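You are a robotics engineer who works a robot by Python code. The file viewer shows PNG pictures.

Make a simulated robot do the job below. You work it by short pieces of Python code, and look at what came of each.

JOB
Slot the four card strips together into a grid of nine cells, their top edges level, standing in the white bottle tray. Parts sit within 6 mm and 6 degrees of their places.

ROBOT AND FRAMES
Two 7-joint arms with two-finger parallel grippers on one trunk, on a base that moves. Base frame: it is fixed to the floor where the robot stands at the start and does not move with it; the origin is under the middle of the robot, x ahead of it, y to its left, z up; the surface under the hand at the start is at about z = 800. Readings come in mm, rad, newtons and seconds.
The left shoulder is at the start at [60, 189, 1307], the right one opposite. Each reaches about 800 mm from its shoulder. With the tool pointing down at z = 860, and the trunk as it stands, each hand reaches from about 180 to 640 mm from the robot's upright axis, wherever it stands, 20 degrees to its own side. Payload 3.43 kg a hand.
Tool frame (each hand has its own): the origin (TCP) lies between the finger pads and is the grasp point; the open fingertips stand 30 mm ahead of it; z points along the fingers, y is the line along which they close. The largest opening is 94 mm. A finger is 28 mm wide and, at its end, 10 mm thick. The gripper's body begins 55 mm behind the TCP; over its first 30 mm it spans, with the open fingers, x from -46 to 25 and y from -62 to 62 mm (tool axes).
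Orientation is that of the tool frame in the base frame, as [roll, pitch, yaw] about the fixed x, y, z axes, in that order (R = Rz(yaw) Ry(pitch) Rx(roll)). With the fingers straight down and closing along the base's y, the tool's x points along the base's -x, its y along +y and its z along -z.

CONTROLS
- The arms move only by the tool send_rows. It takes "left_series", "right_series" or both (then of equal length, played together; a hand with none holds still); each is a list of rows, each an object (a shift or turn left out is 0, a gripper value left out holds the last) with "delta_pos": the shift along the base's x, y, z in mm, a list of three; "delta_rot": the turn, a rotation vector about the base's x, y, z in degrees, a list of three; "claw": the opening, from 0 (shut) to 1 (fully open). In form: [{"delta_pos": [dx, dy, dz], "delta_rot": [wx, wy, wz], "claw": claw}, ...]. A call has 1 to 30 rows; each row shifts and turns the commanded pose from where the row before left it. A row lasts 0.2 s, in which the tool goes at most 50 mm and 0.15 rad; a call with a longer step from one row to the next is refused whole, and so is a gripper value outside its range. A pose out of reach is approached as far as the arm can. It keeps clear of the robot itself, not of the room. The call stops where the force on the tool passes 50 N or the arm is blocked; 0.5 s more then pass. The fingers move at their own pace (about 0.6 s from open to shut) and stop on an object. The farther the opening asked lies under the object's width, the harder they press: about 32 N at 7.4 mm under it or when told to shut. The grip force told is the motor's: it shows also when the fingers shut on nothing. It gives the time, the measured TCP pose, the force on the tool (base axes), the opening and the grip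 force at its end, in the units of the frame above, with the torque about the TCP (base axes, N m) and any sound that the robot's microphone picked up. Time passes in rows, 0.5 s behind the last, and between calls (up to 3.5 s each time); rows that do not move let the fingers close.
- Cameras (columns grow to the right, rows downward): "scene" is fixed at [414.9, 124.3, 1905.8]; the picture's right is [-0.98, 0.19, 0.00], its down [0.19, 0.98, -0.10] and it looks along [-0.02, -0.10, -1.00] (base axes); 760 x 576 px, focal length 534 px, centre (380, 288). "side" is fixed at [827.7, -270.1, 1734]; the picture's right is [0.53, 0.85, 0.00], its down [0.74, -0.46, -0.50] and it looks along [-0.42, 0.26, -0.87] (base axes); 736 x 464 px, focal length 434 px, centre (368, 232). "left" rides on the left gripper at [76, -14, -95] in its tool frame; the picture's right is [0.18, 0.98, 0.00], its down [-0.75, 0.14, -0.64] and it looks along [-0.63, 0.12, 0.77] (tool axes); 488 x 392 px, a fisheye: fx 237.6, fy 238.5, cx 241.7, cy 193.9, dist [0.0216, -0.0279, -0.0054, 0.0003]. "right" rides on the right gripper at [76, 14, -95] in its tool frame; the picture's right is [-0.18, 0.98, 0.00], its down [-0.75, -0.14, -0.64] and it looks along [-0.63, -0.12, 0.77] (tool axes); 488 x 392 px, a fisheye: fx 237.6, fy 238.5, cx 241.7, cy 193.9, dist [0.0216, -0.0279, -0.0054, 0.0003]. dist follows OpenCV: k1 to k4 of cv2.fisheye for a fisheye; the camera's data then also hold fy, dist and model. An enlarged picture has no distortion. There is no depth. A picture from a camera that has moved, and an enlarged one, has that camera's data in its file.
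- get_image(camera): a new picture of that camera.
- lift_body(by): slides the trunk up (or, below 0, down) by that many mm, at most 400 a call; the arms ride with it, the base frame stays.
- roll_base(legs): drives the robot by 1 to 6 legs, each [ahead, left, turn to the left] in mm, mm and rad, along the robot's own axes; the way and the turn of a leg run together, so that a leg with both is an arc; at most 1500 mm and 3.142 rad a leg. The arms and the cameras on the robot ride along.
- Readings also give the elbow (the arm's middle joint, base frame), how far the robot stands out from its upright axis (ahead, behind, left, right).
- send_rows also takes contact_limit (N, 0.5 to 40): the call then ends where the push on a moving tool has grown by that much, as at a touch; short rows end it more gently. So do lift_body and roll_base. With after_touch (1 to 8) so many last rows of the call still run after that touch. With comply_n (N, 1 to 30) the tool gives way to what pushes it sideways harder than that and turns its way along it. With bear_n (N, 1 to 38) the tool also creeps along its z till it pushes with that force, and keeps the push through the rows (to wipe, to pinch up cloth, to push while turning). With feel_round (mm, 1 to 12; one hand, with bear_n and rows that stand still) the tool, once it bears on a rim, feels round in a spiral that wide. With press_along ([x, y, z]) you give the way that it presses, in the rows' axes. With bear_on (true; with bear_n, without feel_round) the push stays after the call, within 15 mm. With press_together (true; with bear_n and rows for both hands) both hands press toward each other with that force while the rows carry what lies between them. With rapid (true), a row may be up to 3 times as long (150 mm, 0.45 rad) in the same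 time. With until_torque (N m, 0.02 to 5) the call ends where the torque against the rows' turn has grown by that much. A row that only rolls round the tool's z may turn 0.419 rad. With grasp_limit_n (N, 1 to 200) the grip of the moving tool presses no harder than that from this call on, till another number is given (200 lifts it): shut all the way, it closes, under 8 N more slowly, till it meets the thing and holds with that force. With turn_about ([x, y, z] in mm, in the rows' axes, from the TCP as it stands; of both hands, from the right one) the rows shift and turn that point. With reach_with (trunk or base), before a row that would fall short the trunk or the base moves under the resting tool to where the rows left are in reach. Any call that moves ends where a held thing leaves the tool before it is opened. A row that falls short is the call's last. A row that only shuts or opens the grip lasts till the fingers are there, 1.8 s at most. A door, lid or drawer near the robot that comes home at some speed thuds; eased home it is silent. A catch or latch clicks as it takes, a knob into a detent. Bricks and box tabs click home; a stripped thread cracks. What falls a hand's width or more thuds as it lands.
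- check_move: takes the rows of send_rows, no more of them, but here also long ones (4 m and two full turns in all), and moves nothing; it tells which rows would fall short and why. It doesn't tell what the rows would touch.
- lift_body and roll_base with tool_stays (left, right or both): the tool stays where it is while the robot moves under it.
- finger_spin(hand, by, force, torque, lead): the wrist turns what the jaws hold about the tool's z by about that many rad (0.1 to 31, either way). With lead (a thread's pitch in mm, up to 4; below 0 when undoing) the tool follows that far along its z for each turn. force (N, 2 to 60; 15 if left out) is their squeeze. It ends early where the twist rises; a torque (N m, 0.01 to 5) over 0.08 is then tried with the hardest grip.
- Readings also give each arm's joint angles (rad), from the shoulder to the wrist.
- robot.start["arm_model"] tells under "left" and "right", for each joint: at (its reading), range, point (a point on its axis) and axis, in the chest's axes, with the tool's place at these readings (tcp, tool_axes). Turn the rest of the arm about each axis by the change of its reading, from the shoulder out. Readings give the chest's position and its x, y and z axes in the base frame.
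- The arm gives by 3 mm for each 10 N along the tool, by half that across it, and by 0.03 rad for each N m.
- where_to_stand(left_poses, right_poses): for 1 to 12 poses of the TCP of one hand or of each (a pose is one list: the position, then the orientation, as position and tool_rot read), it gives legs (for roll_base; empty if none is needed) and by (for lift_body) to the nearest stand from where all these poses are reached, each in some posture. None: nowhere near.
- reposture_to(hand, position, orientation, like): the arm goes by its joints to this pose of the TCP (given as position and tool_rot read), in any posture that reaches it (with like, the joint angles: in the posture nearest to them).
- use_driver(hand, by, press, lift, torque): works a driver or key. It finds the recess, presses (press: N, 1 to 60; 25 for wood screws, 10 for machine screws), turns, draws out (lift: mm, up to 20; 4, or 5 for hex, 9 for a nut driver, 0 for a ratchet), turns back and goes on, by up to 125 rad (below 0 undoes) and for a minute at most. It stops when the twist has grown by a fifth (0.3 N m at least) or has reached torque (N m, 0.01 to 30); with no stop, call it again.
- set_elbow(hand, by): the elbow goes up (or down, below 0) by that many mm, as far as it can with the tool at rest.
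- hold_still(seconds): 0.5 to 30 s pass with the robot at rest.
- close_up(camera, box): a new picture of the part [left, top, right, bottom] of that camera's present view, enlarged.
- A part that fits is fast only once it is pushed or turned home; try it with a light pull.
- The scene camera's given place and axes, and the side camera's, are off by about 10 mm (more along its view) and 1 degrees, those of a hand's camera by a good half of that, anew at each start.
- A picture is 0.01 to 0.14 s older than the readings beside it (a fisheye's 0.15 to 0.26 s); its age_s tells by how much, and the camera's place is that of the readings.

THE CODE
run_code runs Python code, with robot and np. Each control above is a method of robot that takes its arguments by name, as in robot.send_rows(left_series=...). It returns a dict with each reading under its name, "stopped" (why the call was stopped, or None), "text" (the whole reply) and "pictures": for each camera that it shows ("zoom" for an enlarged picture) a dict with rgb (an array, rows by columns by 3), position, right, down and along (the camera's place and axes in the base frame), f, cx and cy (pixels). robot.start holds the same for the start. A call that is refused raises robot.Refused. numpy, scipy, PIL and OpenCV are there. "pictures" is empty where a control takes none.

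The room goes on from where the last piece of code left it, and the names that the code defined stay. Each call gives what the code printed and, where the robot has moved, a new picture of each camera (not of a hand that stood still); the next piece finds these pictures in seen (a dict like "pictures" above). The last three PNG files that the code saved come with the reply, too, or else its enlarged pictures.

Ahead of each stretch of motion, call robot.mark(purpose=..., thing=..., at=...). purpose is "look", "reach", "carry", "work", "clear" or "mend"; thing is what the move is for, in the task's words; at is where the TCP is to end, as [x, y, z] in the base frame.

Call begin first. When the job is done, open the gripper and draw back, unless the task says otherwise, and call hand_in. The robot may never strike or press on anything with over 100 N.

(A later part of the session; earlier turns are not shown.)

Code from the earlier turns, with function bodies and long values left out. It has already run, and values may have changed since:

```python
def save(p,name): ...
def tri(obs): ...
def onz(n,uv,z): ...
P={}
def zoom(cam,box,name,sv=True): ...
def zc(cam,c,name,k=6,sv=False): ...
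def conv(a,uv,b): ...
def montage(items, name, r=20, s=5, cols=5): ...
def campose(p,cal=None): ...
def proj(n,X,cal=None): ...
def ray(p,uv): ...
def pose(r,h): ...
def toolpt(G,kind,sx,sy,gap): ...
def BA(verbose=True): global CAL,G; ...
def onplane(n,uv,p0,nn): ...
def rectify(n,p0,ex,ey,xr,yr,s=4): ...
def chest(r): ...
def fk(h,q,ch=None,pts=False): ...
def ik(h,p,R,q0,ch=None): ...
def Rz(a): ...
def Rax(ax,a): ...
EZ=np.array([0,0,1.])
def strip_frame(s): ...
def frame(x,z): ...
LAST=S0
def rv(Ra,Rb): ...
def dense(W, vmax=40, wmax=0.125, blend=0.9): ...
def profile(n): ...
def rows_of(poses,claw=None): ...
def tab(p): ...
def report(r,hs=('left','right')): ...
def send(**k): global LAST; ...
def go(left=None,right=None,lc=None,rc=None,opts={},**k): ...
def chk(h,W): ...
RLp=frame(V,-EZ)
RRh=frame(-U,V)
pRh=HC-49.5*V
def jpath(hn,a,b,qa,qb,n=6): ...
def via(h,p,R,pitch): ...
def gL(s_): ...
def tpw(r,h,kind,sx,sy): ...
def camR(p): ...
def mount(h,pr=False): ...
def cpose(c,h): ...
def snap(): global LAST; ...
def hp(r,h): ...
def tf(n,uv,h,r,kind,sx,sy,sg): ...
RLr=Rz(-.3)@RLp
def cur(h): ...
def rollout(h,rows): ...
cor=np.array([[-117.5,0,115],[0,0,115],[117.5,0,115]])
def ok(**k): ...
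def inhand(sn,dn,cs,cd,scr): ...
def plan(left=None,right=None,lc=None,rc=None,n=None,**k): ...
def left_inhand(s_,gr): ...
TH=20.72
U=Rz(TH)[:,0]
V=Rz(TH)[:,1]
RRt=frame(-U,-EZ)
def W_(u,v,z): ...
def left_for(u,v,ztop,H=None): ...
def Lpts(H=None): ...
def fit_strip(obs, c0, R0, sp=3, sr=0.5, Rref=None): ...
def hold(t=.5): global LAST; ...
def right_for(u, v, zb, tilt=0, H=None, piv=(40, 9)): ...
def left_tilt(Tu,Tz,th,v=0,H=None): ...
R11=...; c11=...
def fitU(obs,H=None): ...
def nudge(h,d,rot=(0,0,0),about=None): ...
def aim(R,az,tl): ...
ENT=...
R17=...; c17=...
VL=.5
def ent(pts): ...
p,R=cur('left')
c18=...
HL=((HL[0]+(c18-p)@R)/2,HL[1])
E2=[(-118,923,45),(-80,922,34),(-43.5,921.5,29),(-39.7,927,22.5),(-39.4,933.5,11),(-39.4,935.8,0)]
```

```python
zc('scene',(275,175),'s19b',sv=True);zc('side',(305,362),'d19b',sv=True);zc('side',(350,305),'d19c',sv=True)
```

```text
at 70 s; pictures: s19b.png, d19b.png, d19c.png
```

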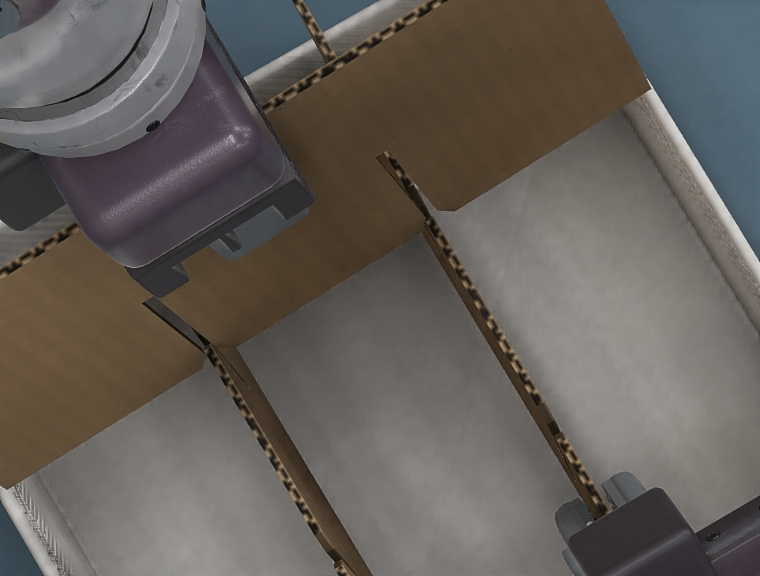

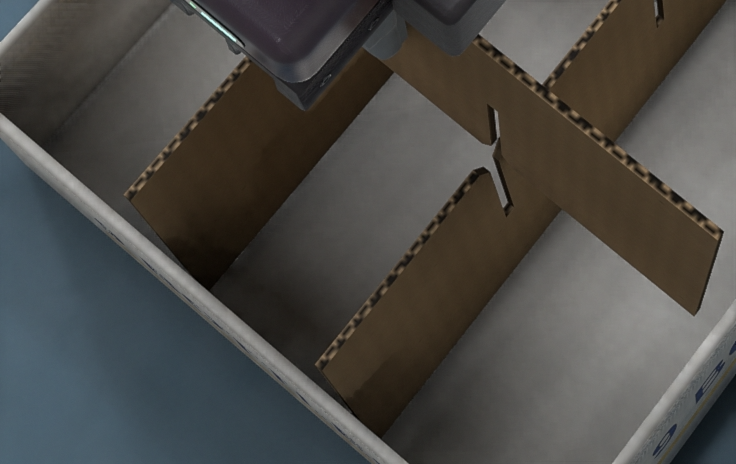

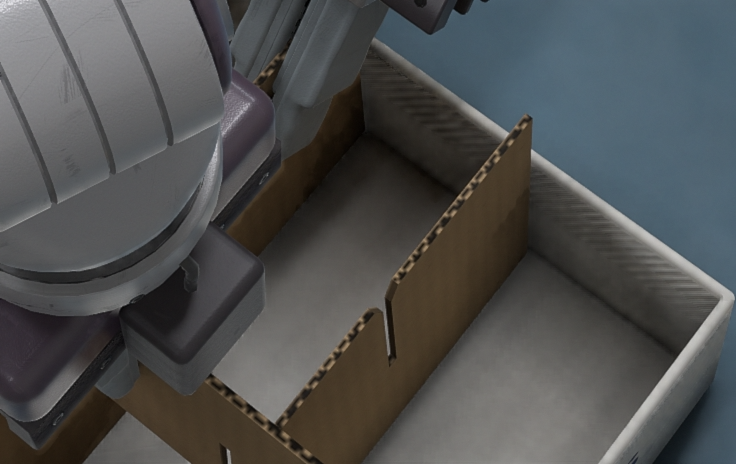

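```python
p,R=cur('left')
print('L2');cL2,RL2_=fit_strip([('s19',(318,85),(0,-117.5,0),.7),('s19b',(300,5),(0,None,0),1),('s19b',(430,219),(0,-33.9,0),1.5),('s19b',(541,404),(0,33.9,0),1.5),('s19b',(560,435),(0,46.1,0),1.5),('s19b',(423,233),(1.5,None,-130),1),('s19b',(579,497),(1.5,None,-130),1),
 ('d19b',(127,196),(0,-117.5,0),1),('d19b',(243,63),(0,None,0),1),('d19b',(210,290),(1.5,None,-130),1),('d19b',(393,72),(1.5,None,-130),1),('d19c',(362,135),(1.5,None,-130),1)],p+R@HL[0],R@HL[1],sp=2,sr=.4)
print('L1');cL1,RL1_=fit_strip([('s19b',(208,349),(0,-33.9,0),1.5),('s19b',(319,533),(0,33.9,0),1.5),('s19b',(338,564),(0,46.1,0),1.5),('s19b',(237,348),(-1.5,None,-130),1),('s19b',(371,574),(-1.5,None,-130),1),('s19',(404,494),(0,117.5,0),1),
 ('d19b',(318.5,365.5),(0,-117.5,0),1),('d19b',(476,170),(0,-46.1,0),1.5),('d19b',(380,437),(1.5,None,-130),1),('d19c',(528,116),(0,117.5,0),1),('d19c',(529,250),(1.5,117.5,-130),1)],c11,R11,sp=2,sr=.5)
print('U1');cU,RU_=fitU([('s19b',(651,88),(1.5,-117.5,0),1),('s19b',(7,489),(1.5,117.5,0),1),('d19b',(695.5,316),(-1.5,117.5,0),1),('d19b',(722,234),(0,117.5,-130),1.5),('d19b',(480,40),(0,None,-130),1.5),('d19b',(393,72),(-1.5,None,0),1),('s19',(68,291),(0,117.5,-130),1),('s19',(461,46),(0,-117.5,-130),1),('d19',(163,26),(0,-117.5,-130),1)])
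for nm,c,R in(('L1',cL1,RL1_),('L2',cL2,RL2_)): print(nm,[tab(c+R@[0,-40,z]) for z in(0,-66,-130)])
```

```text
L2
res [ 0.4 -2.5 -0.8 -0.3  0.  -0.4 -0.2  0.3  1.5  0.4 -1.6  0.8 -0.3  0.9  0.2  1.5 -0.5]
centre [-38.17   1.63 936.87] rot(uvz) [ 0.24  0.1  -0.15] | prior [-39.59   1.09 935.63] [-0.14  0.13 -0.06]
L1
res [ 0.1 -1.5 -0.5 -0.6  0.1  1.2 -0.9 -1.2  0.2 -0.4  0.2 -0.4 -0.3  1.2  1.4  1.3 -1.2  0.   0.8]
centre [ 39.96   0.39 933.69] rot(uvz) [ 0.37 -0.   -0.  ] | prior [ 40.34   0.45 933.75] [ 0.14  0.39 -0.02]
U1
res [-1.2  0.9  0.5  0.4 -1.5  0.3 -0.5 -0.6 -0.2 -0.6 -0.6  0.4 -0.1 -0.7 -0.1  0.1]
centre [ -0.27 -34.94 925.27] rot(uvz) [-0.16  4.84  0.16] | prior [ -1.02 -35.39 926.17] [0.12 4.8  0.12]
   near_corner [-117.35  -35.25  935.17]
   near_slot [-40.12 -35.04 928.64]
   far_slot [ 39.59 -34.83 921.89]
   far_throat [ 40.35 -34.8  930.86]
   far_corner [116.82 -34.62 915.36]
  in hand [ -1.83   0.45 117.14] [ 0.28  0.04 -0.03]
L1 [array([ 39.96, -39.61, 933.43]), array([ 39.96, -39.19, 867.44]), array([ 39.96, -38.78, 803.44])]
L2 [array([-38.27, -38.37, 936.71]), array([-38.39, -38.09, 870.71]), array([-38.5 , -37.83, 806.71])]
at 70 s; pictures: none, as the robot has not moved
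```

```python
send(left_series=[{'delta_pos':(-1.4*U-.5*V-1.2*EZ).tolist()}]+[{'delta_pos':[0,0,-.7]}]*5,contact_limit=1.8);snap()
thr=cU+RU_@[0,40,-9]
rot=(0.0,-4.82,-.14)
robot.mark(purpose='work',thing='first card strip into the two lower strips',at=right_for(0,-38.7,803.5)[0].tolist())
go(right=[nudge('right',(-.2,0,-1),rot,thr),nudge('right',(-.2,0,-47),rot,thr)],vmax=3.5,wmax=.03,blend=.4,opts=dict(contact_limit=4));S20=snap();report(LAST)
zc('scene',(265,175),'s20',k=5,sv=True);zoom('side',[235,265,395,405],'d20');zoom('right',[120,0,400,200],'r20')
```

```text
t 72.0 stopped: stopped in row 6 (left hand): the force on the tool changed by as much as was asked; the commanded pose now lies on the row's line, as far along as the tool got {}
  left [ 488.  -132.7  917.9] tab [-39.01  85.86 917.9 ] F(uvz) [0.52 1.09 1.4 ] M [ 0.01  0.03 -0.02] gap 6.5 31.6 q [-0.48  1.39  0.04  1.43 -1.04 -0.52  0.38]
t 76.0 stopped: None {}
  right [ 566.  -233.5  993.4] tab [ -1.72 -36.02 993.4 ] F(uvz) [ 0.87  0.31 -0.8 ] M [ 0.04 -0.07  0.01] gap 6.3 31.8 q [ 0.09  1.21  0.01  1.25 -0.    0.67 -0.45]
  err right [ 0.06 -0.45  1.48] [-0.12  0.1   0.1 ] rows 18
t 76.0 stopped: None {}
  left [ 487.9 -132.6  917.9] tab [-39.07  85.99 917.9 ] F(uvz) [-1.1  0.2 -0.3] M [ 0.08  0.03 -0.01] gap 6.5 32.2 q [-0.48  1.39  0.04  1.43 -1.05 -0.52  0.38]
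  right [ 566.  -233.5  993.4] tab [ -1.72 -36.02 993.4 ] F(uvz) [ 0.87  0.31 -0.8 ] M [ 0.04 -0.07  0.01] gap 6.3 31.8 q [ 0.09  1.21  0.01  1.25 -0.    0.67 -0.45]
at 76 s; pictures: scene, right, side, s20.png, d20.png, r20.png
```

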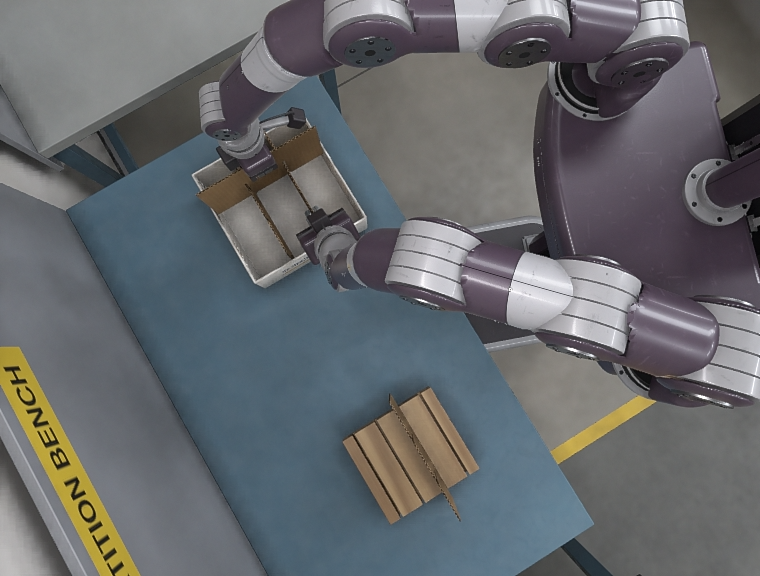

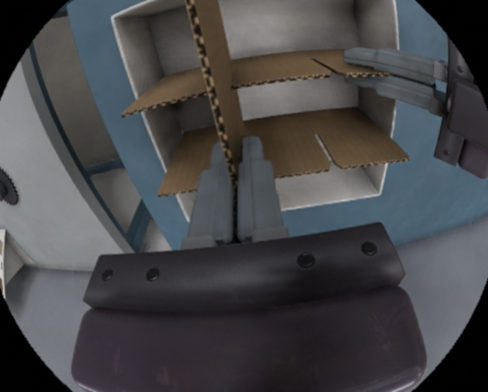

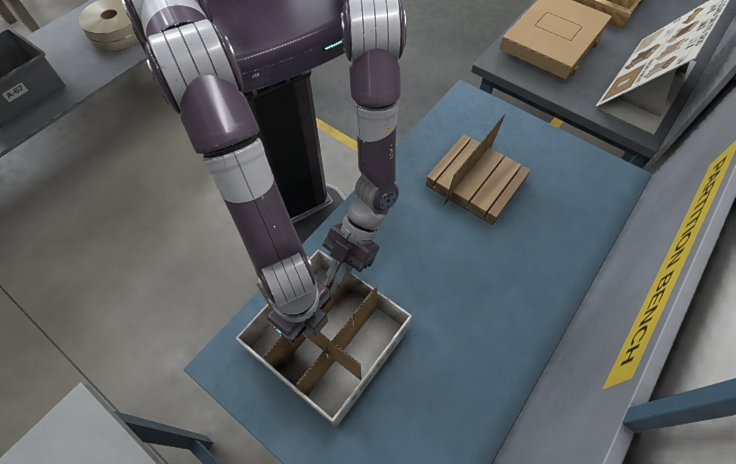

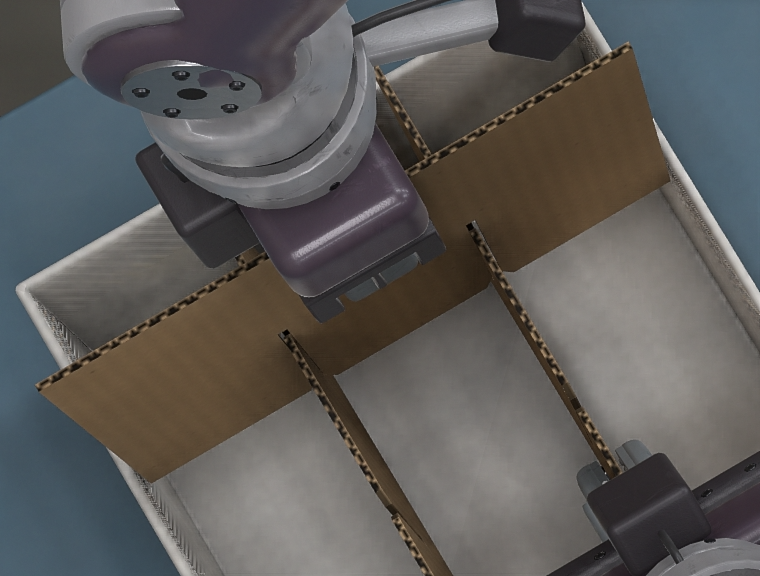

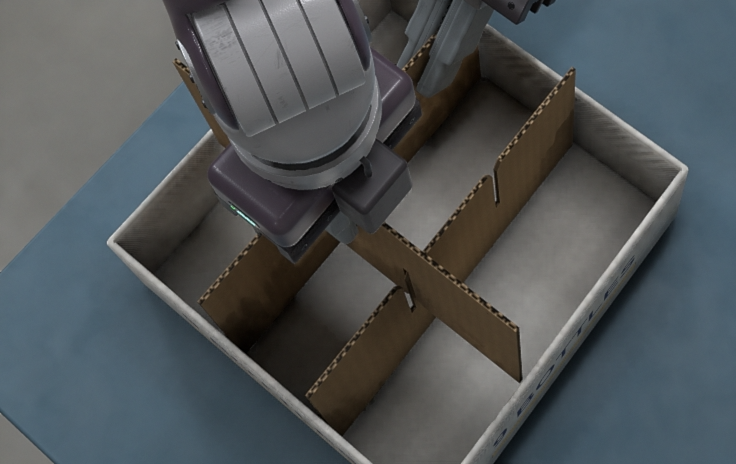

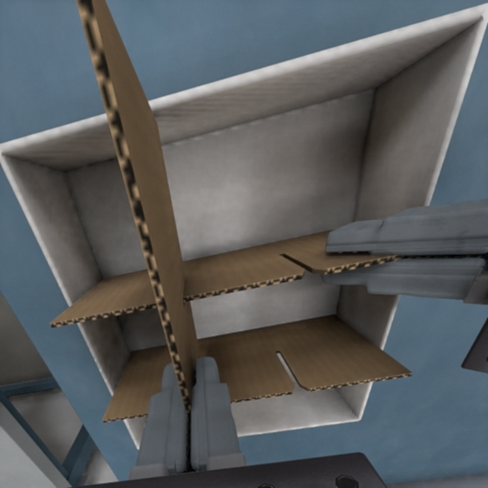

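```python
cU,RU_=fitU([('s20',(670,181),(1.5,-117.5,0),1),('s20',(150,483),(1.5,117.5,0),1),('s20',(38,387),(0,117.5,-130),1),('s20',(631,45),(0,-117.5,-130),1),('d20',(519,382),(-1.5,117.5,0),1),('d20',(518,328),(0,117.5,-130),1),('d20',(176,60),(0,-117.5,-130),1)])
t=tab(cU);dv=-39.0-t[1];z0=t[2];print(dv,z0)
assert -5.5<dv<-2
W=[nudge('right',(.4,dv+2.4,866-z0)),nudge('right',(.4,dv+1.8,863.5-z0)),nudge('right',(.4,dv+.2,859.5-z0)),nudge('right',(.4,dv,850-z0))]
go(right=W,vmax=2.2,blend=.3,opts=dict(contact_limit=5));S21=snap();report(LAST)
zc('scene',(265,175),'s21',k=5,sv=True);zoom('side',[235,265,395,405],'d21')
```

```text
res [-0.6  0.4  1.  -0.3 -0.5  0.5 -0.5  0.3  0.5  0.9 -1.  -0.5 -1.  -0.9]
centre [  0.16 -34.3  875.64] rot(uvz) [-0.13  0.06  0.1 ] | prior [ -0.23 -35.38 876.87] [-0.    0.14  0.12]
   near_corner [-117.34  -34.51  875.76]
   near_slot [-39.84 -34.37 875.68]
   far_slot [ 40.16 -34.23 875.59]
   far_throat [ 40.17 -34.21 884.59]
   far_corner [117.66 -34.1  875.51]
  in hand [ -1.4    1.08 117.53] [ 0.13 -0.08  0.02]
-4.697731858986089 875.6371970185347
t 79.0 stopped: None {}
  right [ 567.8 -237.3  965.5] tab [ -1.38 -40.21 965.5 ] F(uvz) [-0.44 -0.05  0.  ] M [-0.03  0.   -0.01] gap 6.3 31.7 q [ 0.09  1.28  0.01  1.19 -0.01  0.66 -0.45]
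  err right [-0.83 -0.13 -2.03] [-0.03  0.14 -0.07] rows 14
t 79.0 stopped: None {}
  left [ 487.9 -132.6  917.8] tab [-39.07  85.99 917.8 ] F(uvz) [0.01 0.32 0.4 ] M [0.11 0.04 0.  ] gap 6.5 31.8 q [-0.48  1.39  0.04  1.43 -1.05 -0.52  0.38]
  right [ 567.8 -237.3  965.5] tab [ -1.38 -40.21 965.5 ] F(uvz) [-0.44 -0.05  0.  ] M [-0.03  0.   -0.01] gap 6.3 31.7 q [ 0.09  1.28  0.01  1.19 -0.01  0.66 -0.45]
at 79 s; pictures: scene, right, side, s21.png, d21.png
```

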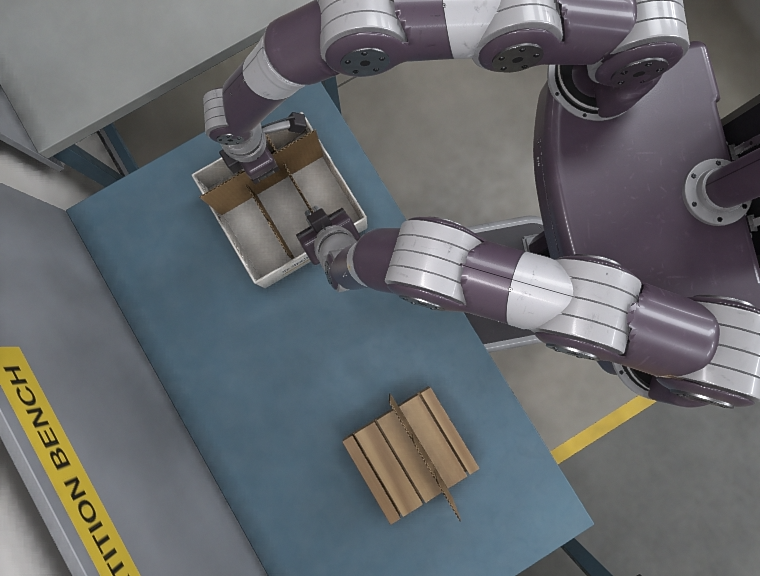

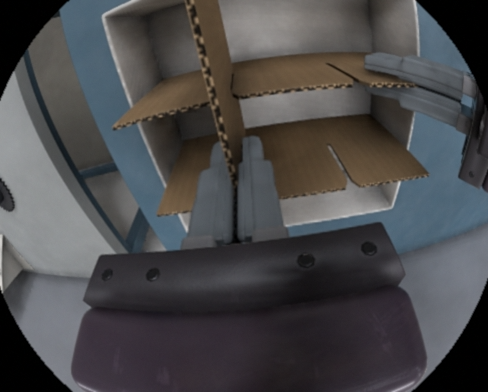

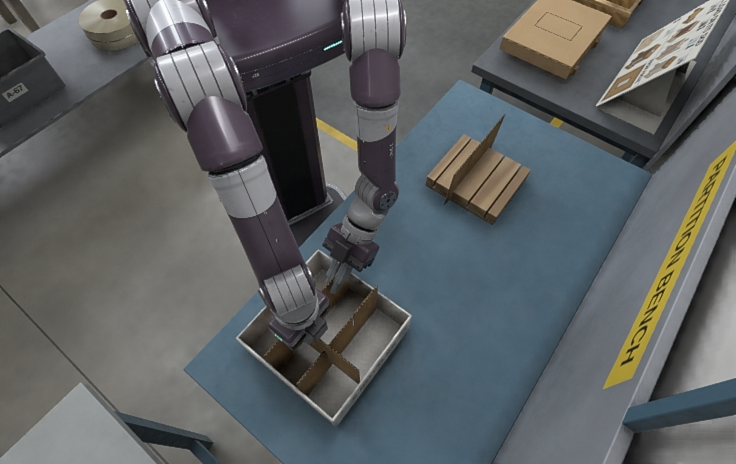

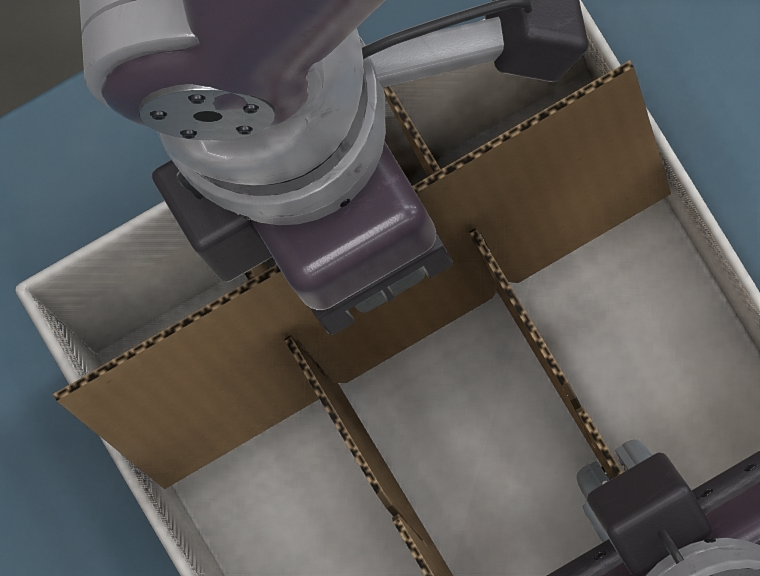

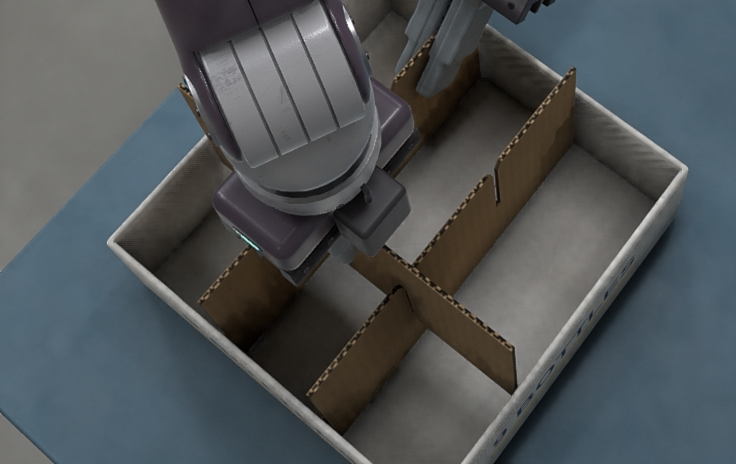

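```python
rows=[{'delta_pos':(.3*U-3*EZ).tolist()}]+[{'delta_pos':[0,0,-4.6]}]*8+[{'delta_pos':[0,0,-2]}]+[{'delta_pos':[0,0,-1.1]}]*7
send(right_series=rows,contact_limit=6);S22=snap();report(LAST);print([l for l in LAST['text'].split('\n') if 'sound' in l or 'click' in l])
zc('scene',(265,175),'s22',k=5,sv=True);zoom('side',[235,265,395,405],'d22');zoom('left',[110,150,400,250],'l22')
```

```text
t 83.2 stopped: stopped in row 17 (right hand): the force on the tool changed by as much as was asked; the commanded pose now lies on the row's line, as far along as the tool got {}
  right [ 568.7 -237.2  920.3] tab [ -0.5  -40.43 920.3 ] F(uvz) [0.24 0.34 2.8 ] M [-0.01 -0.02  0.03] gap 6.3 32.1 q [ 0.09  1.41  0.02  1.08  0.    0.63 -0.46]
t 83.2 stopped: stopped in row 17 (right hand): the force on the tool changed by as much as was asked; the commanded pose now lies on the row's line, as far along as the tool got {}
  left [ 487.9 -132.5  917.9] tab [-39.03  86.08 917.9 ] F(uvz) [ 0.57  0.1  -0.3 ] M [0.02 0.02 0.03] gap 6.5 32.3 q [-0.48  1.39  0.04  1.43 -1.05 -0.52  0.38]
  right [ 568.7 -237.2  920.3] tab [ -0.5  -40.43 920.3 ] F(uvz) [0.24 0.34 2.8 ] M [-0.01 -0.02  0.03] gap 6.3 32.1 q [ 0.09  1.41  0.02  1.08  0.    0.63 -0.46]
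[]
at 83 s; pictures: scene, right, side, s22.png, d22.png, l22.png
```

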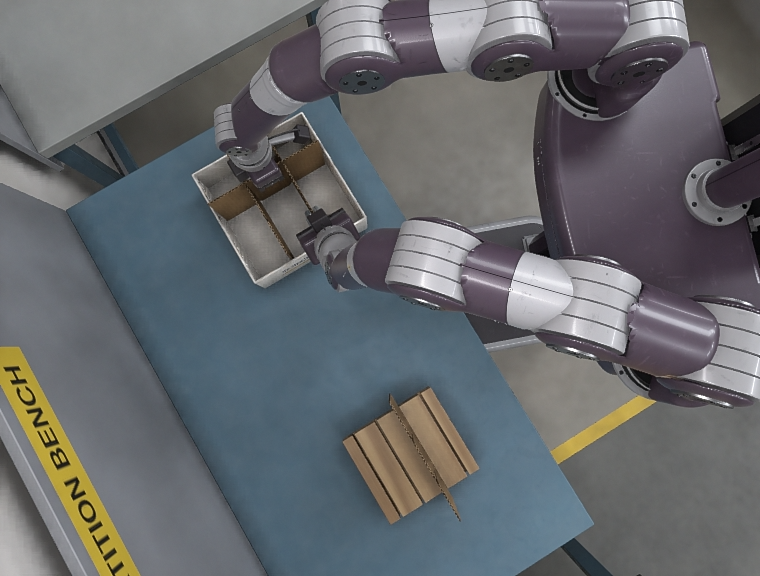

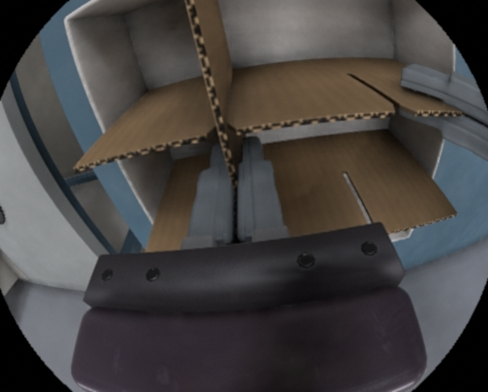

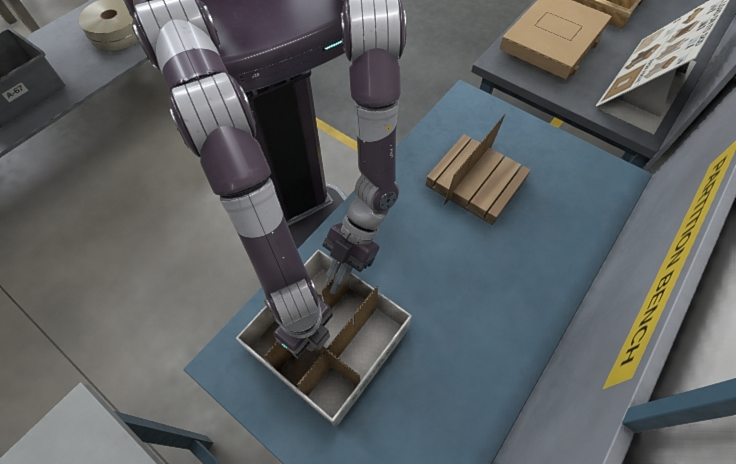

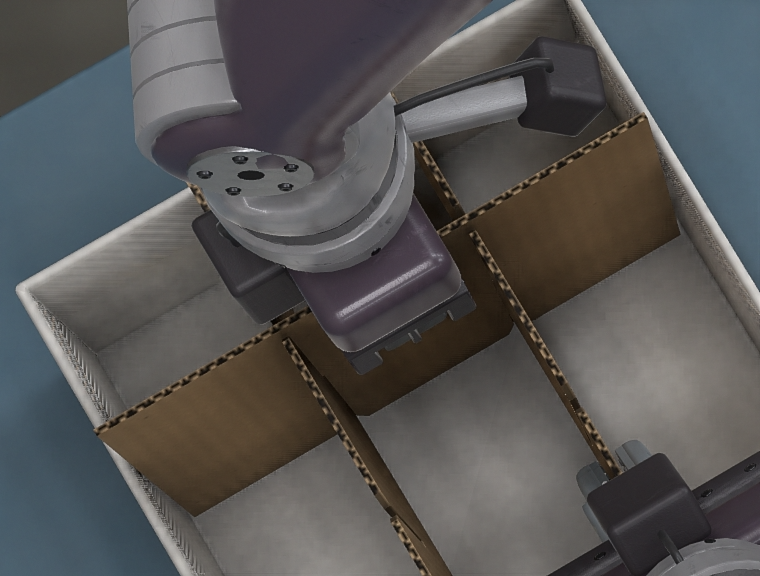

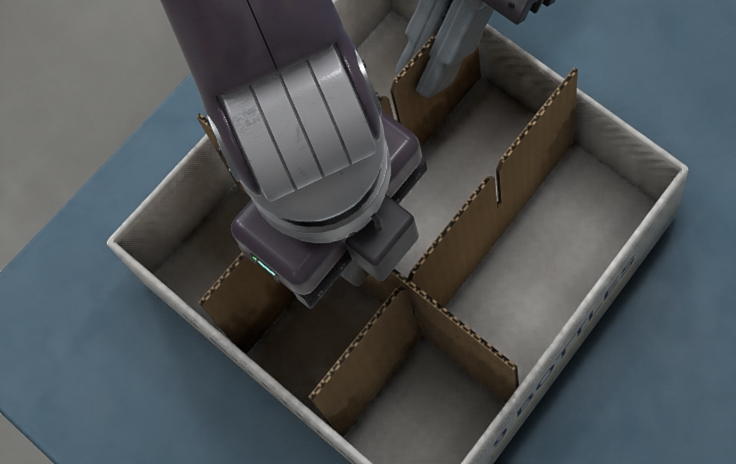

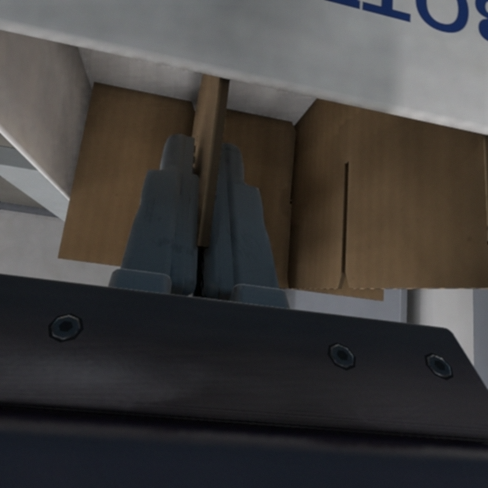

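```python
print([tab(tri(o)[0]) for o in ([('s22',(97,432)),('d22',(515,368))],[('s22',(646,115)),('d22',(199,116))])])
dL=64*EZ+35*V;dR=66*EZ
robot.mark(purpose='clear',thing='the three slotted card strips',at=(cur('right')[0]+dR).tolist())
ws=(.12,.3,.36,.22)
send(left_series=[{'claw':.33}]+[{'delta_pos':(dL*w).tolist()} for w in ws],right_series=[{'claw':.4}]+[{'delta_pos':(dR*w).tolist()} for w in ws]);snap()
gB=gL('B')-15*EZ;tB=(gB+66*EZ,RLr)
CL=[];CR=[]
for pos,pt in [(None,0),([440,200,1020],25),([430,270,1020],22),([420,300,1015],18),([450,120,1015],25)]:
    W=([via('left',pos,RLr,pt)] if pos else [(tB[0]-120*V+25*EZ,RLr)])+[tB];t=ok(left=W);print('L',pos,pt,t)
    if t.startswith('every'): CL.append(W)
for pos,pt in [([560,-225,1060],55),([540,-200,1070],50),([520,-170,1075],45),([500,-120,1080],40),([480,-80,1085],35)]:
    W=[via('right',pos,RRt,pt),(pRh,RRh)];t=ok(right=W);print('R',pos,pt,t)
    if t.startswith('every'): CR.append(W)
```

```text
[array([118.31, -38.91, 931.49]), array([-116.86,  -39.1 ,  931.15])]
t 84.9 stopped: None {}
  left [476.2 -99.  983. ] tab [-38.13 121.56 983.  ] F(uvz) [-1.2   0.78 -0.9 ] M [-0.03 -0.03  0.05] gap 31.7 0.1 q [-0.42  1.14  0.1   1.67 -1.04 -0.56  0.31]
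  right [ 566.4 -237.2  985.9] tab [ -2.66 -39.62 985.9 ] F(uvz) [ 0.77 -0.51 -0.1 ] M [0.02 0.02 0.03] gap 37.3 0.1 q [ 0.09  1.22  0.03  1.22  0.    0.67 -0.46]
L None 0 left hand would fall short: row 9, 10 (row 9: joint 5 at its end (1 is at the shoulder); short by 10.0 mm and 0.017 rad; another p
L [440, 200, 1020] 25 left hand would fall short: row 13 (row 13: the arm can't take that pose from this posture; short by 7.0 mm and 0.017 rad; another
L [430, 270, 1020] 22 left hand would fall short: row 14, 15 (row 14: the arm can't take that pose from this posture; short by 6.0 mm and 0.035 rad; ano
L [420, 300, 1015] 18 every row is in reach
L [450, 120, 1015] 25 left hand would fall short: row 13 (row 13: joint 5 at its end (1 is at the shoulder); short by 9.0 mm and 0.017 rad; another post
R [560, -225, 1060] 55 right hand would fall short: row 21, 22, 23, 24, 25, 26, 27 (row 21: the arm would meet the other arm; short by 7.0 mm and 0.052 r
R [540, -200, 1070] 50 right hand would fall short: row 20, 21, 22, 23, 24, 25, 26 (row 20: the arm would meet the other arm; short by 13.0 mm and 0.122 
R [520, -170, 1075] 45 right hand would fall short: row 7, 17, 18, 19, 20, 21, 22, 23 (row 7: joint 3 at its end (1 is at the shoulder); short by 16.0 mm
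R [500, -120, 1080] 40 right hand would fall short: row 14, 15, 16, 17, 18, 19, 20, 21, 22 (row 14: the arm would meet the other arm; short by 10.0 mm an
R [480, -80, 1085] 35 right hand would fall short: row 10, 11, 12, 13, 14, 15, 16, 17, 18, 19, 20 (row 10: the arm would meet the other arm; short by 6.
at 85 s; pictures: scene, right, left, side
```

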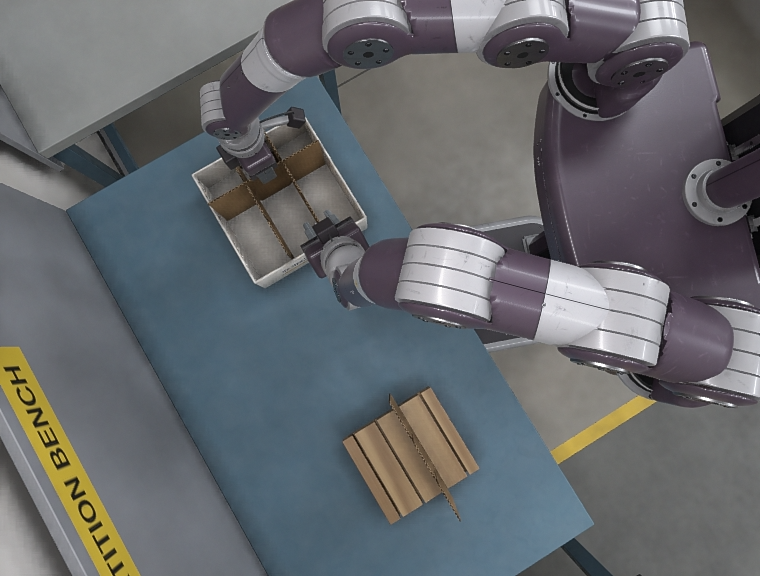

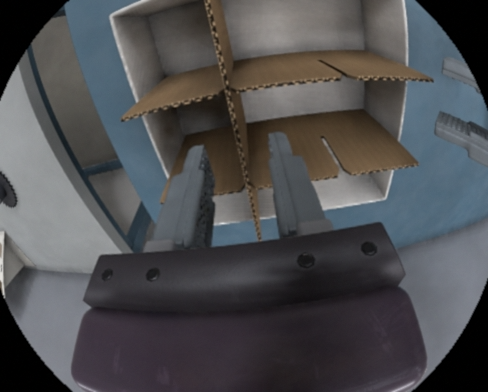

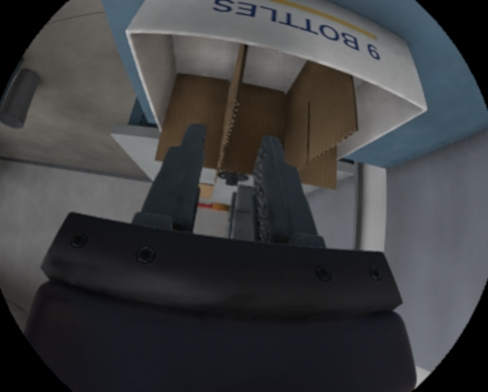

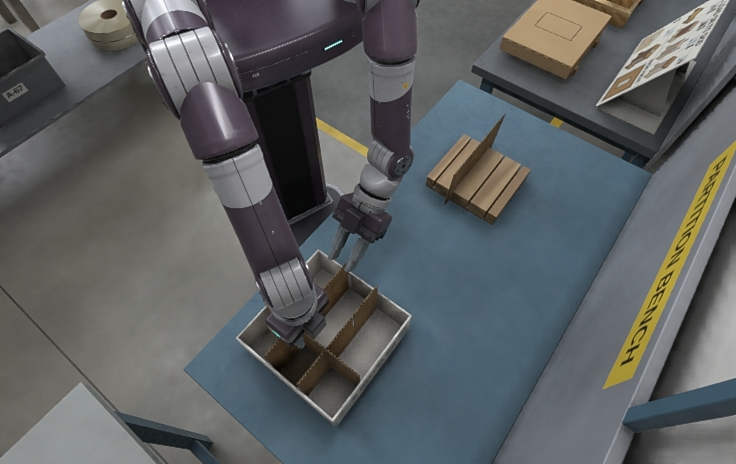

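```python
good=None
for pos,pt in [([500,-120,1080],40),([480,-80,1085],35),([540,-200,1070],50)]:
    W=[via('right',pos,RRt,pt),(pRh,RRh)];t=ok(left=CL[0],right=W);print('R',pos,pt,t)
    if t.startswith('every'): good=W;break
robot.mark(purpose='reach',thing='fourth card strip',at=gB.tolist())
if good:
    go(left=CL[0],right=good,lc=.36,rc=.45);S23=snap()
    zoom('scene',[180,100,380,300],'s23');zoom('left',[130,60,340,270],'l23')
```

```text
R [500, -120, 1080] 40 right hand would fall short: row 15, 16, 17, 18, 19, 20, 21 (row 15: joint 6 at its end (1 is at the shoulder); short by 4.0 mm an
R [480, -80, 1085] 35 right hand would fall short: row 15, 16, 17, 18, 19, 20 (row 15: joint 6 at its end (1 is at the shoulder); short by 6.0 mm and 0.
R [540, -200, 1070] 50 left hand would fall short: row 24 (row 24: the arm can't take that pose from this posture; short by 4.0 mm and 0.017 rad; another
at 85 s; pictures: scene, side
```

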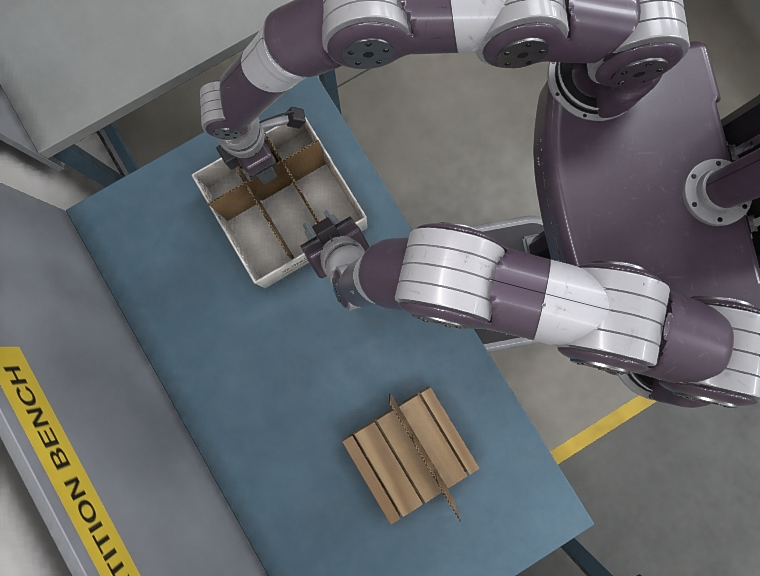

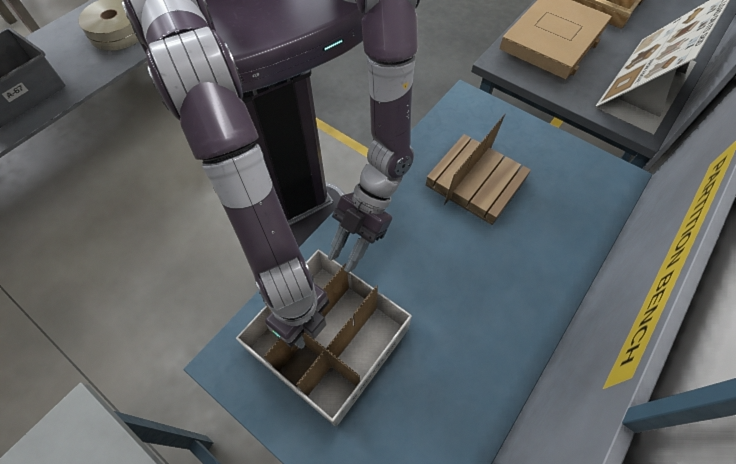

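```python
Ls=[[via('left',pos,RLr,pt),tB] for pos,pt in [([405,335,1020],18),([415,345,1020],22),([410,320,1020],20)]]
Rs_=[[(np.array(pos,float),aim(RRt,az,tl)),(pRh,RRh)] for pos,az,tl in [([520,-150,1065],15,45),([530,-170,1065],10,48),([540,-200,1070],0,50)]]
good=None
for i,a in enumerate(Ls):
    for j,b in enumerate(Rs_):
        t=ok(left=a,right=b);print(i,j,t)
        if t.startswith('every'): good=(a,b);break
    if good: break
if good:
    go(left=good[0],right=good[1],lc=.36,rc=.45);S23=snap()
    zoom('scene',[180,100,380,300],'s23');zoom('left',[130,60,340,270],'l23')
```

```text
0 0 right hand would fall short: row 16, 17, 18, 19, 20, 21, 22, 23 (row 16: joint 6 at its end (1 is at the shoulder); short by 10.0 
0 1 right hand would fall short: row 17, 18, 19, 20, 21, 22, 23 (row 17: joint 6 at its end (1 is at the shoulder); short by 11.0 mm a
0 2 right hand would fall short: row 7, 17, 18, 19, 20, 21, 22, 23, 24, 25 (row 7: joint 3 at its end (1 is at the shoulder); short by
1 0 right hand would fall short: row 16, 17, 18, 19, 20, 21, 22, 23 (row 16: joint 6 at its end (1 is at the shoulder); short by 10.0 
1 1 right hand would fall short: row 17, 18, 19, 20, 21, 22, 23 (row 17: joint 6 at its end (1 is at the shoulder); short by 11.0 mm a
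1 2 right hand would fall short: row 7, 17, 18, 19, 20, 21, 22, 23, 24, 25 (row 7: joint 3 at its end (1 is at the shoulder); short by
2 0 right hand would fall short: row 16, 17, 18, 19, 20, 21, 22, 23 (row 16: joint 6 at its end (1 is at the shoulder); short by 10.0 
2 1 right hand would fall short: row 17, 18, 19, 20, 21, 22, 23 (row 17: joint 6 at its end (1 is at the shoulder); short by 11.0 mm a
2 2 right hand would fall short: row 7, 17, 18, 19, 20, 21, 22, 23, 24, 25 (row 7: joint 3 at its end (1 is at the shoulder); short by
at 85 s; pictures: scene, side
```

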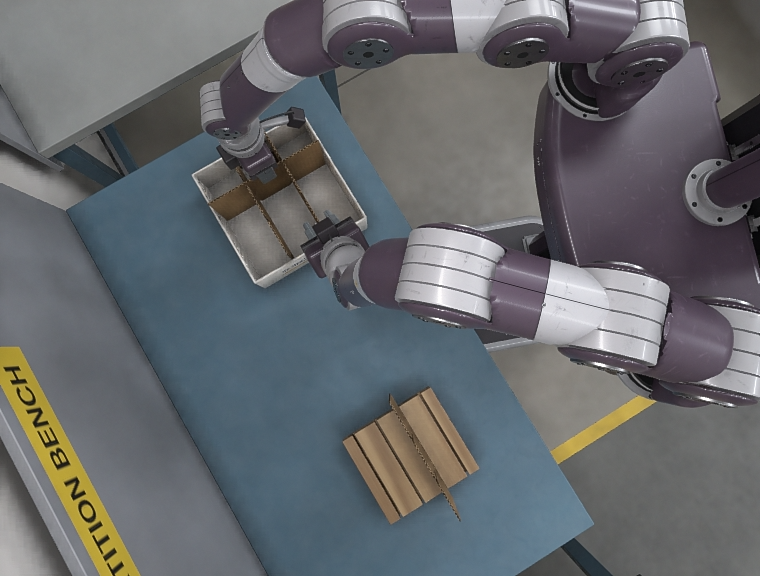

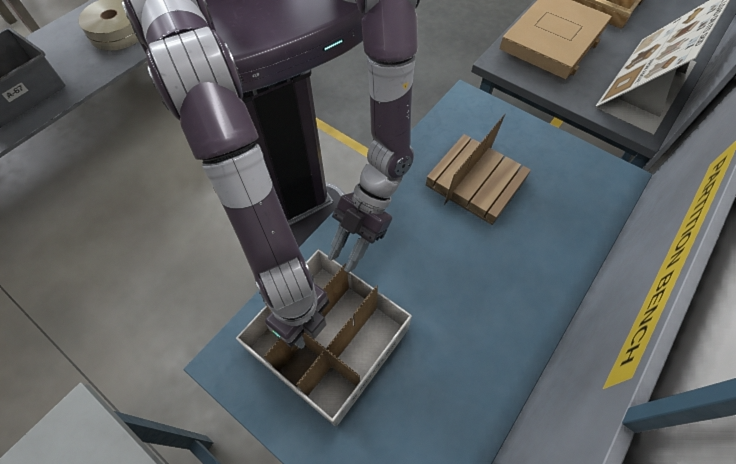

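```python
Rs_=[[via('right',pos,RRt,pt),(pRh,RRh)] for pos,pt in [([530,-215,1065],45),([530,-233,1065],45),([560,-225,1060],55)]]
good=None
for i,a in enumerate(Ls):
    for j,b in enumerate(Rs_):
        t=ok(left=a,right=b);print(i,j,t)
        if t.startswith('every'): good=(a,b);break
    if good: break
if good:
    go(left=good[0],right=good[1],lc=.36,rc=.45);S23=snap()
    zoom('scene',[180,100,380,300],'s23');zoom('left',[130,60,340,270],'l23')
```

```text
0 0 every row is in reach
t 91.8 stopped: None {}
  left [372.4 324.5 989.2] tab [ 14.62 554.39 989.2 ] F(uvz) [ 0.01 -0.54 -0.1 ] M [ 0.02 -0.01  0.02] gap 34.8 0.0 q [ 0.41  0.84  0.23  1.97 -0.02  0.1  -1.61]
  right [ 436.9   -7.1 1111.2] tab [ -42.37  221.42 1111.2 ] F(uvz) [-0.05 -0.41 -0.3 ] M [0.01 0.02 0.01] gap 42.4 0.0 q [ 0.02  1.26  0.14  1.36 -1.93 -1.71  1.93]
  err left [-0.09 -1.23 -1.09] [ 0.11 -0.09 -0.15] rows 25
  err right [-0.93 -0.53  1.2 ] [-0.24  0.23 -0.2 ] rows 25
at 92 s; pictures: scene, right, left, side, s23.png, l23.png
```

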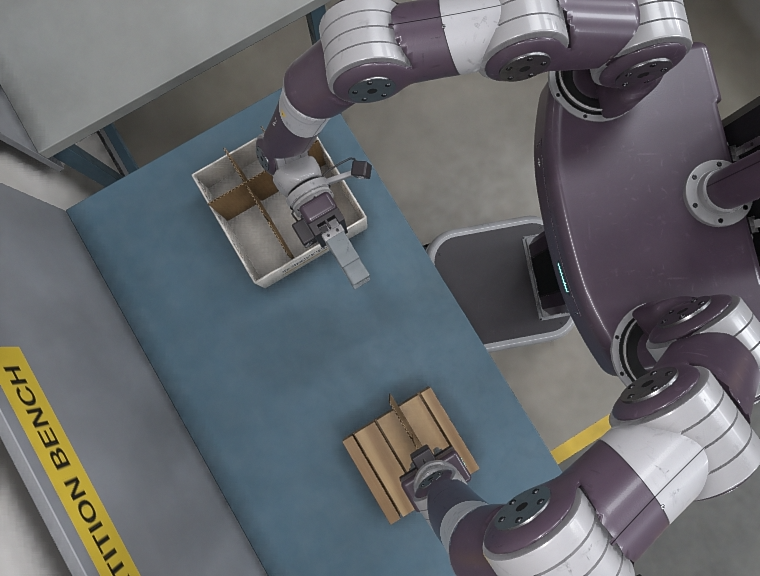

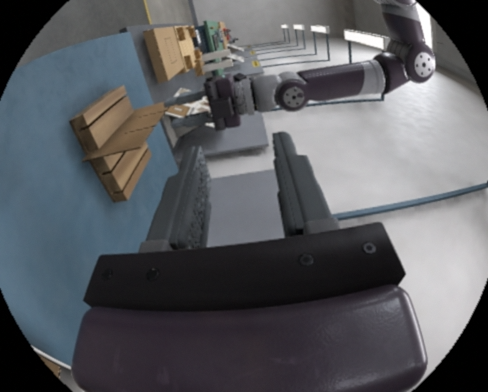

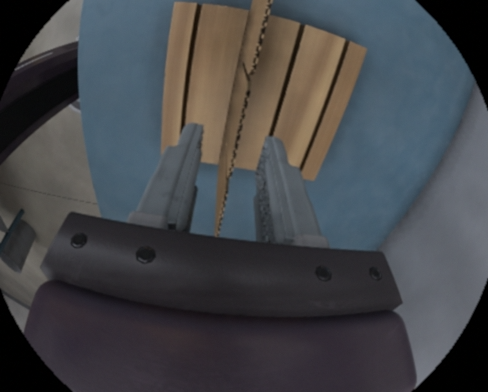

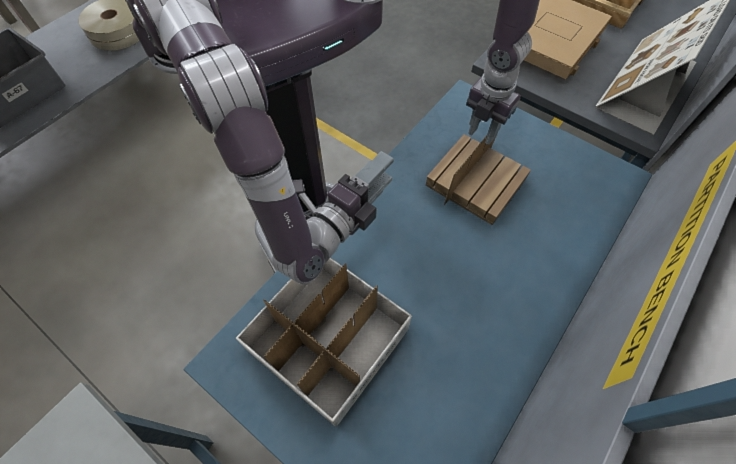

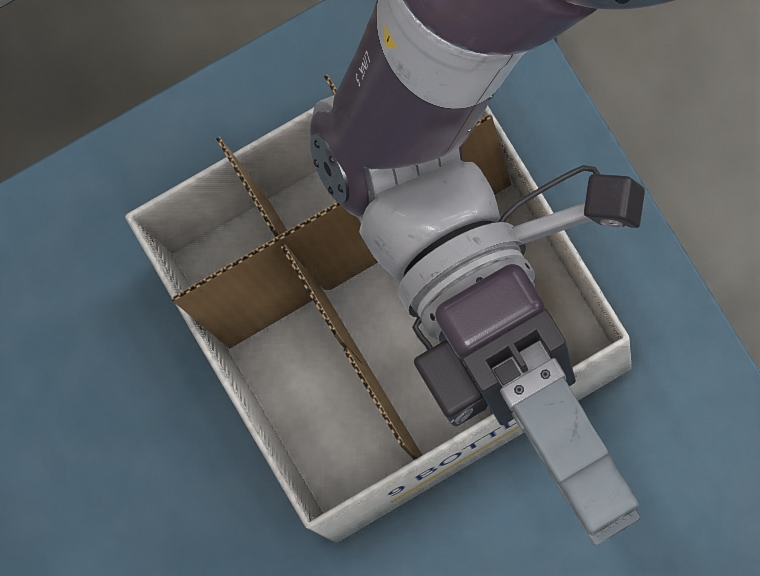

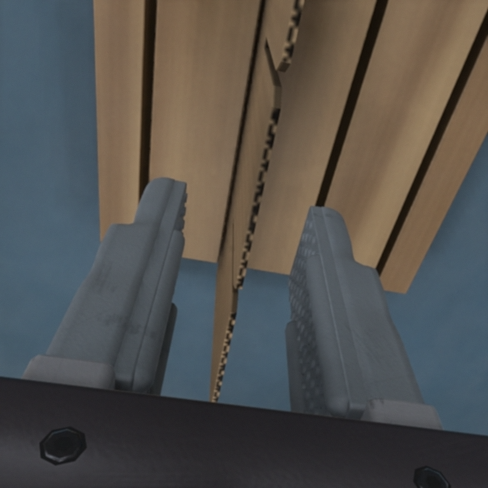

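```python
pl=plan(left=[(gB,RLr)],vmax=22,lc=.36)
pl['left_series']+=[{'claw':.36},{'claw':0}]
r=send(**pl);snap();print(Rz(-TH)@(cur('left')[0]-gB))
assert 5<r['left_finger_gap']<8
pR_,RR_=cur('right');pLh=pR_+99*RR_[:,2];RLh=frame(-RR_[:,0],-RR_[:,2])
p_,R_=cur('left');good=None
for pos,pt in [([420,310,1045],33),([430,325,1060],35),([420,320,1095],38)]:
    W=[(p_+70*EZ,R_),via('left',pos,Rz(-20)@RLp,pt),(pLh+95*V,RLh),(pLh,RLh)];t=ok(left=W)
    mz=[(p+cor@R.T)[:,2].min().round() for p,R in rollout('left',plan(left=W)['left_series'])];print(t,mz)
    if t.startswith('every') and min(mz[3:])>860: good=W;break
if good:
    robot.mark(purpose='carry',thing='fourth card strip',at=pLh.tolist())
    go(left=good);snap()
    zoom('scene',[265,205,475,385],'s24');zoom('side',[310,90,480,220],'d24')
```

```text
t 93.7 stopped: None {}
  left [371.1 324.  924.4] tab [ 13.23 554.38 924.4 ] F(uvz) [ 0.34 -0.24 -1.  ] M [ 0.   -0.05  0.01] gap 6.5 32.1 q [ 0.41  1.03  0.28  1.82 -0.06  0.01 -1.57]
[-1.79 -0.42  0.11]
every row is in reach [np.float64(809.0), np.float64(823.0), np.float64(851.0), np.float64(878.0), np.float64(890.0), np.float64(898.0), np.float64(907.0), np.float64(917.0), np.float64(928.0), np.float64(941.0), np.float64(956.0), np.float64(971.0), np.float64(983.0), np.float64(991.0), np.float64(1000.0), np.float64(1011.0), np.float64(1023.0), np.float64(1036.0), np.float64(1051.0), np.float64(1066.0), np.float64(1083.0), np.float64(1099.0), np.float64(1110.0), np.float64(1112.0), np.float64(1112.0), np.float64(1112.0)]
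t 99.2 stopped: None {}
  left [ 402.3   88.4 1112.6] tab [ -40.94  322.98 1112.6 ] F(uvz) [-0.64 -1.68  0.5 ] M [-0.   -0.03  0.01] gap 6.4 32.2 q [ 0.33  0.98  0.46  1.87 -1.54 -1.58 -1.74]
  err left [0.28 1.78 1.24] [-0.01  0.14 -0.16] rows 25
at 99 s; pictures: scene, left, side, s24.png, d24.png
```

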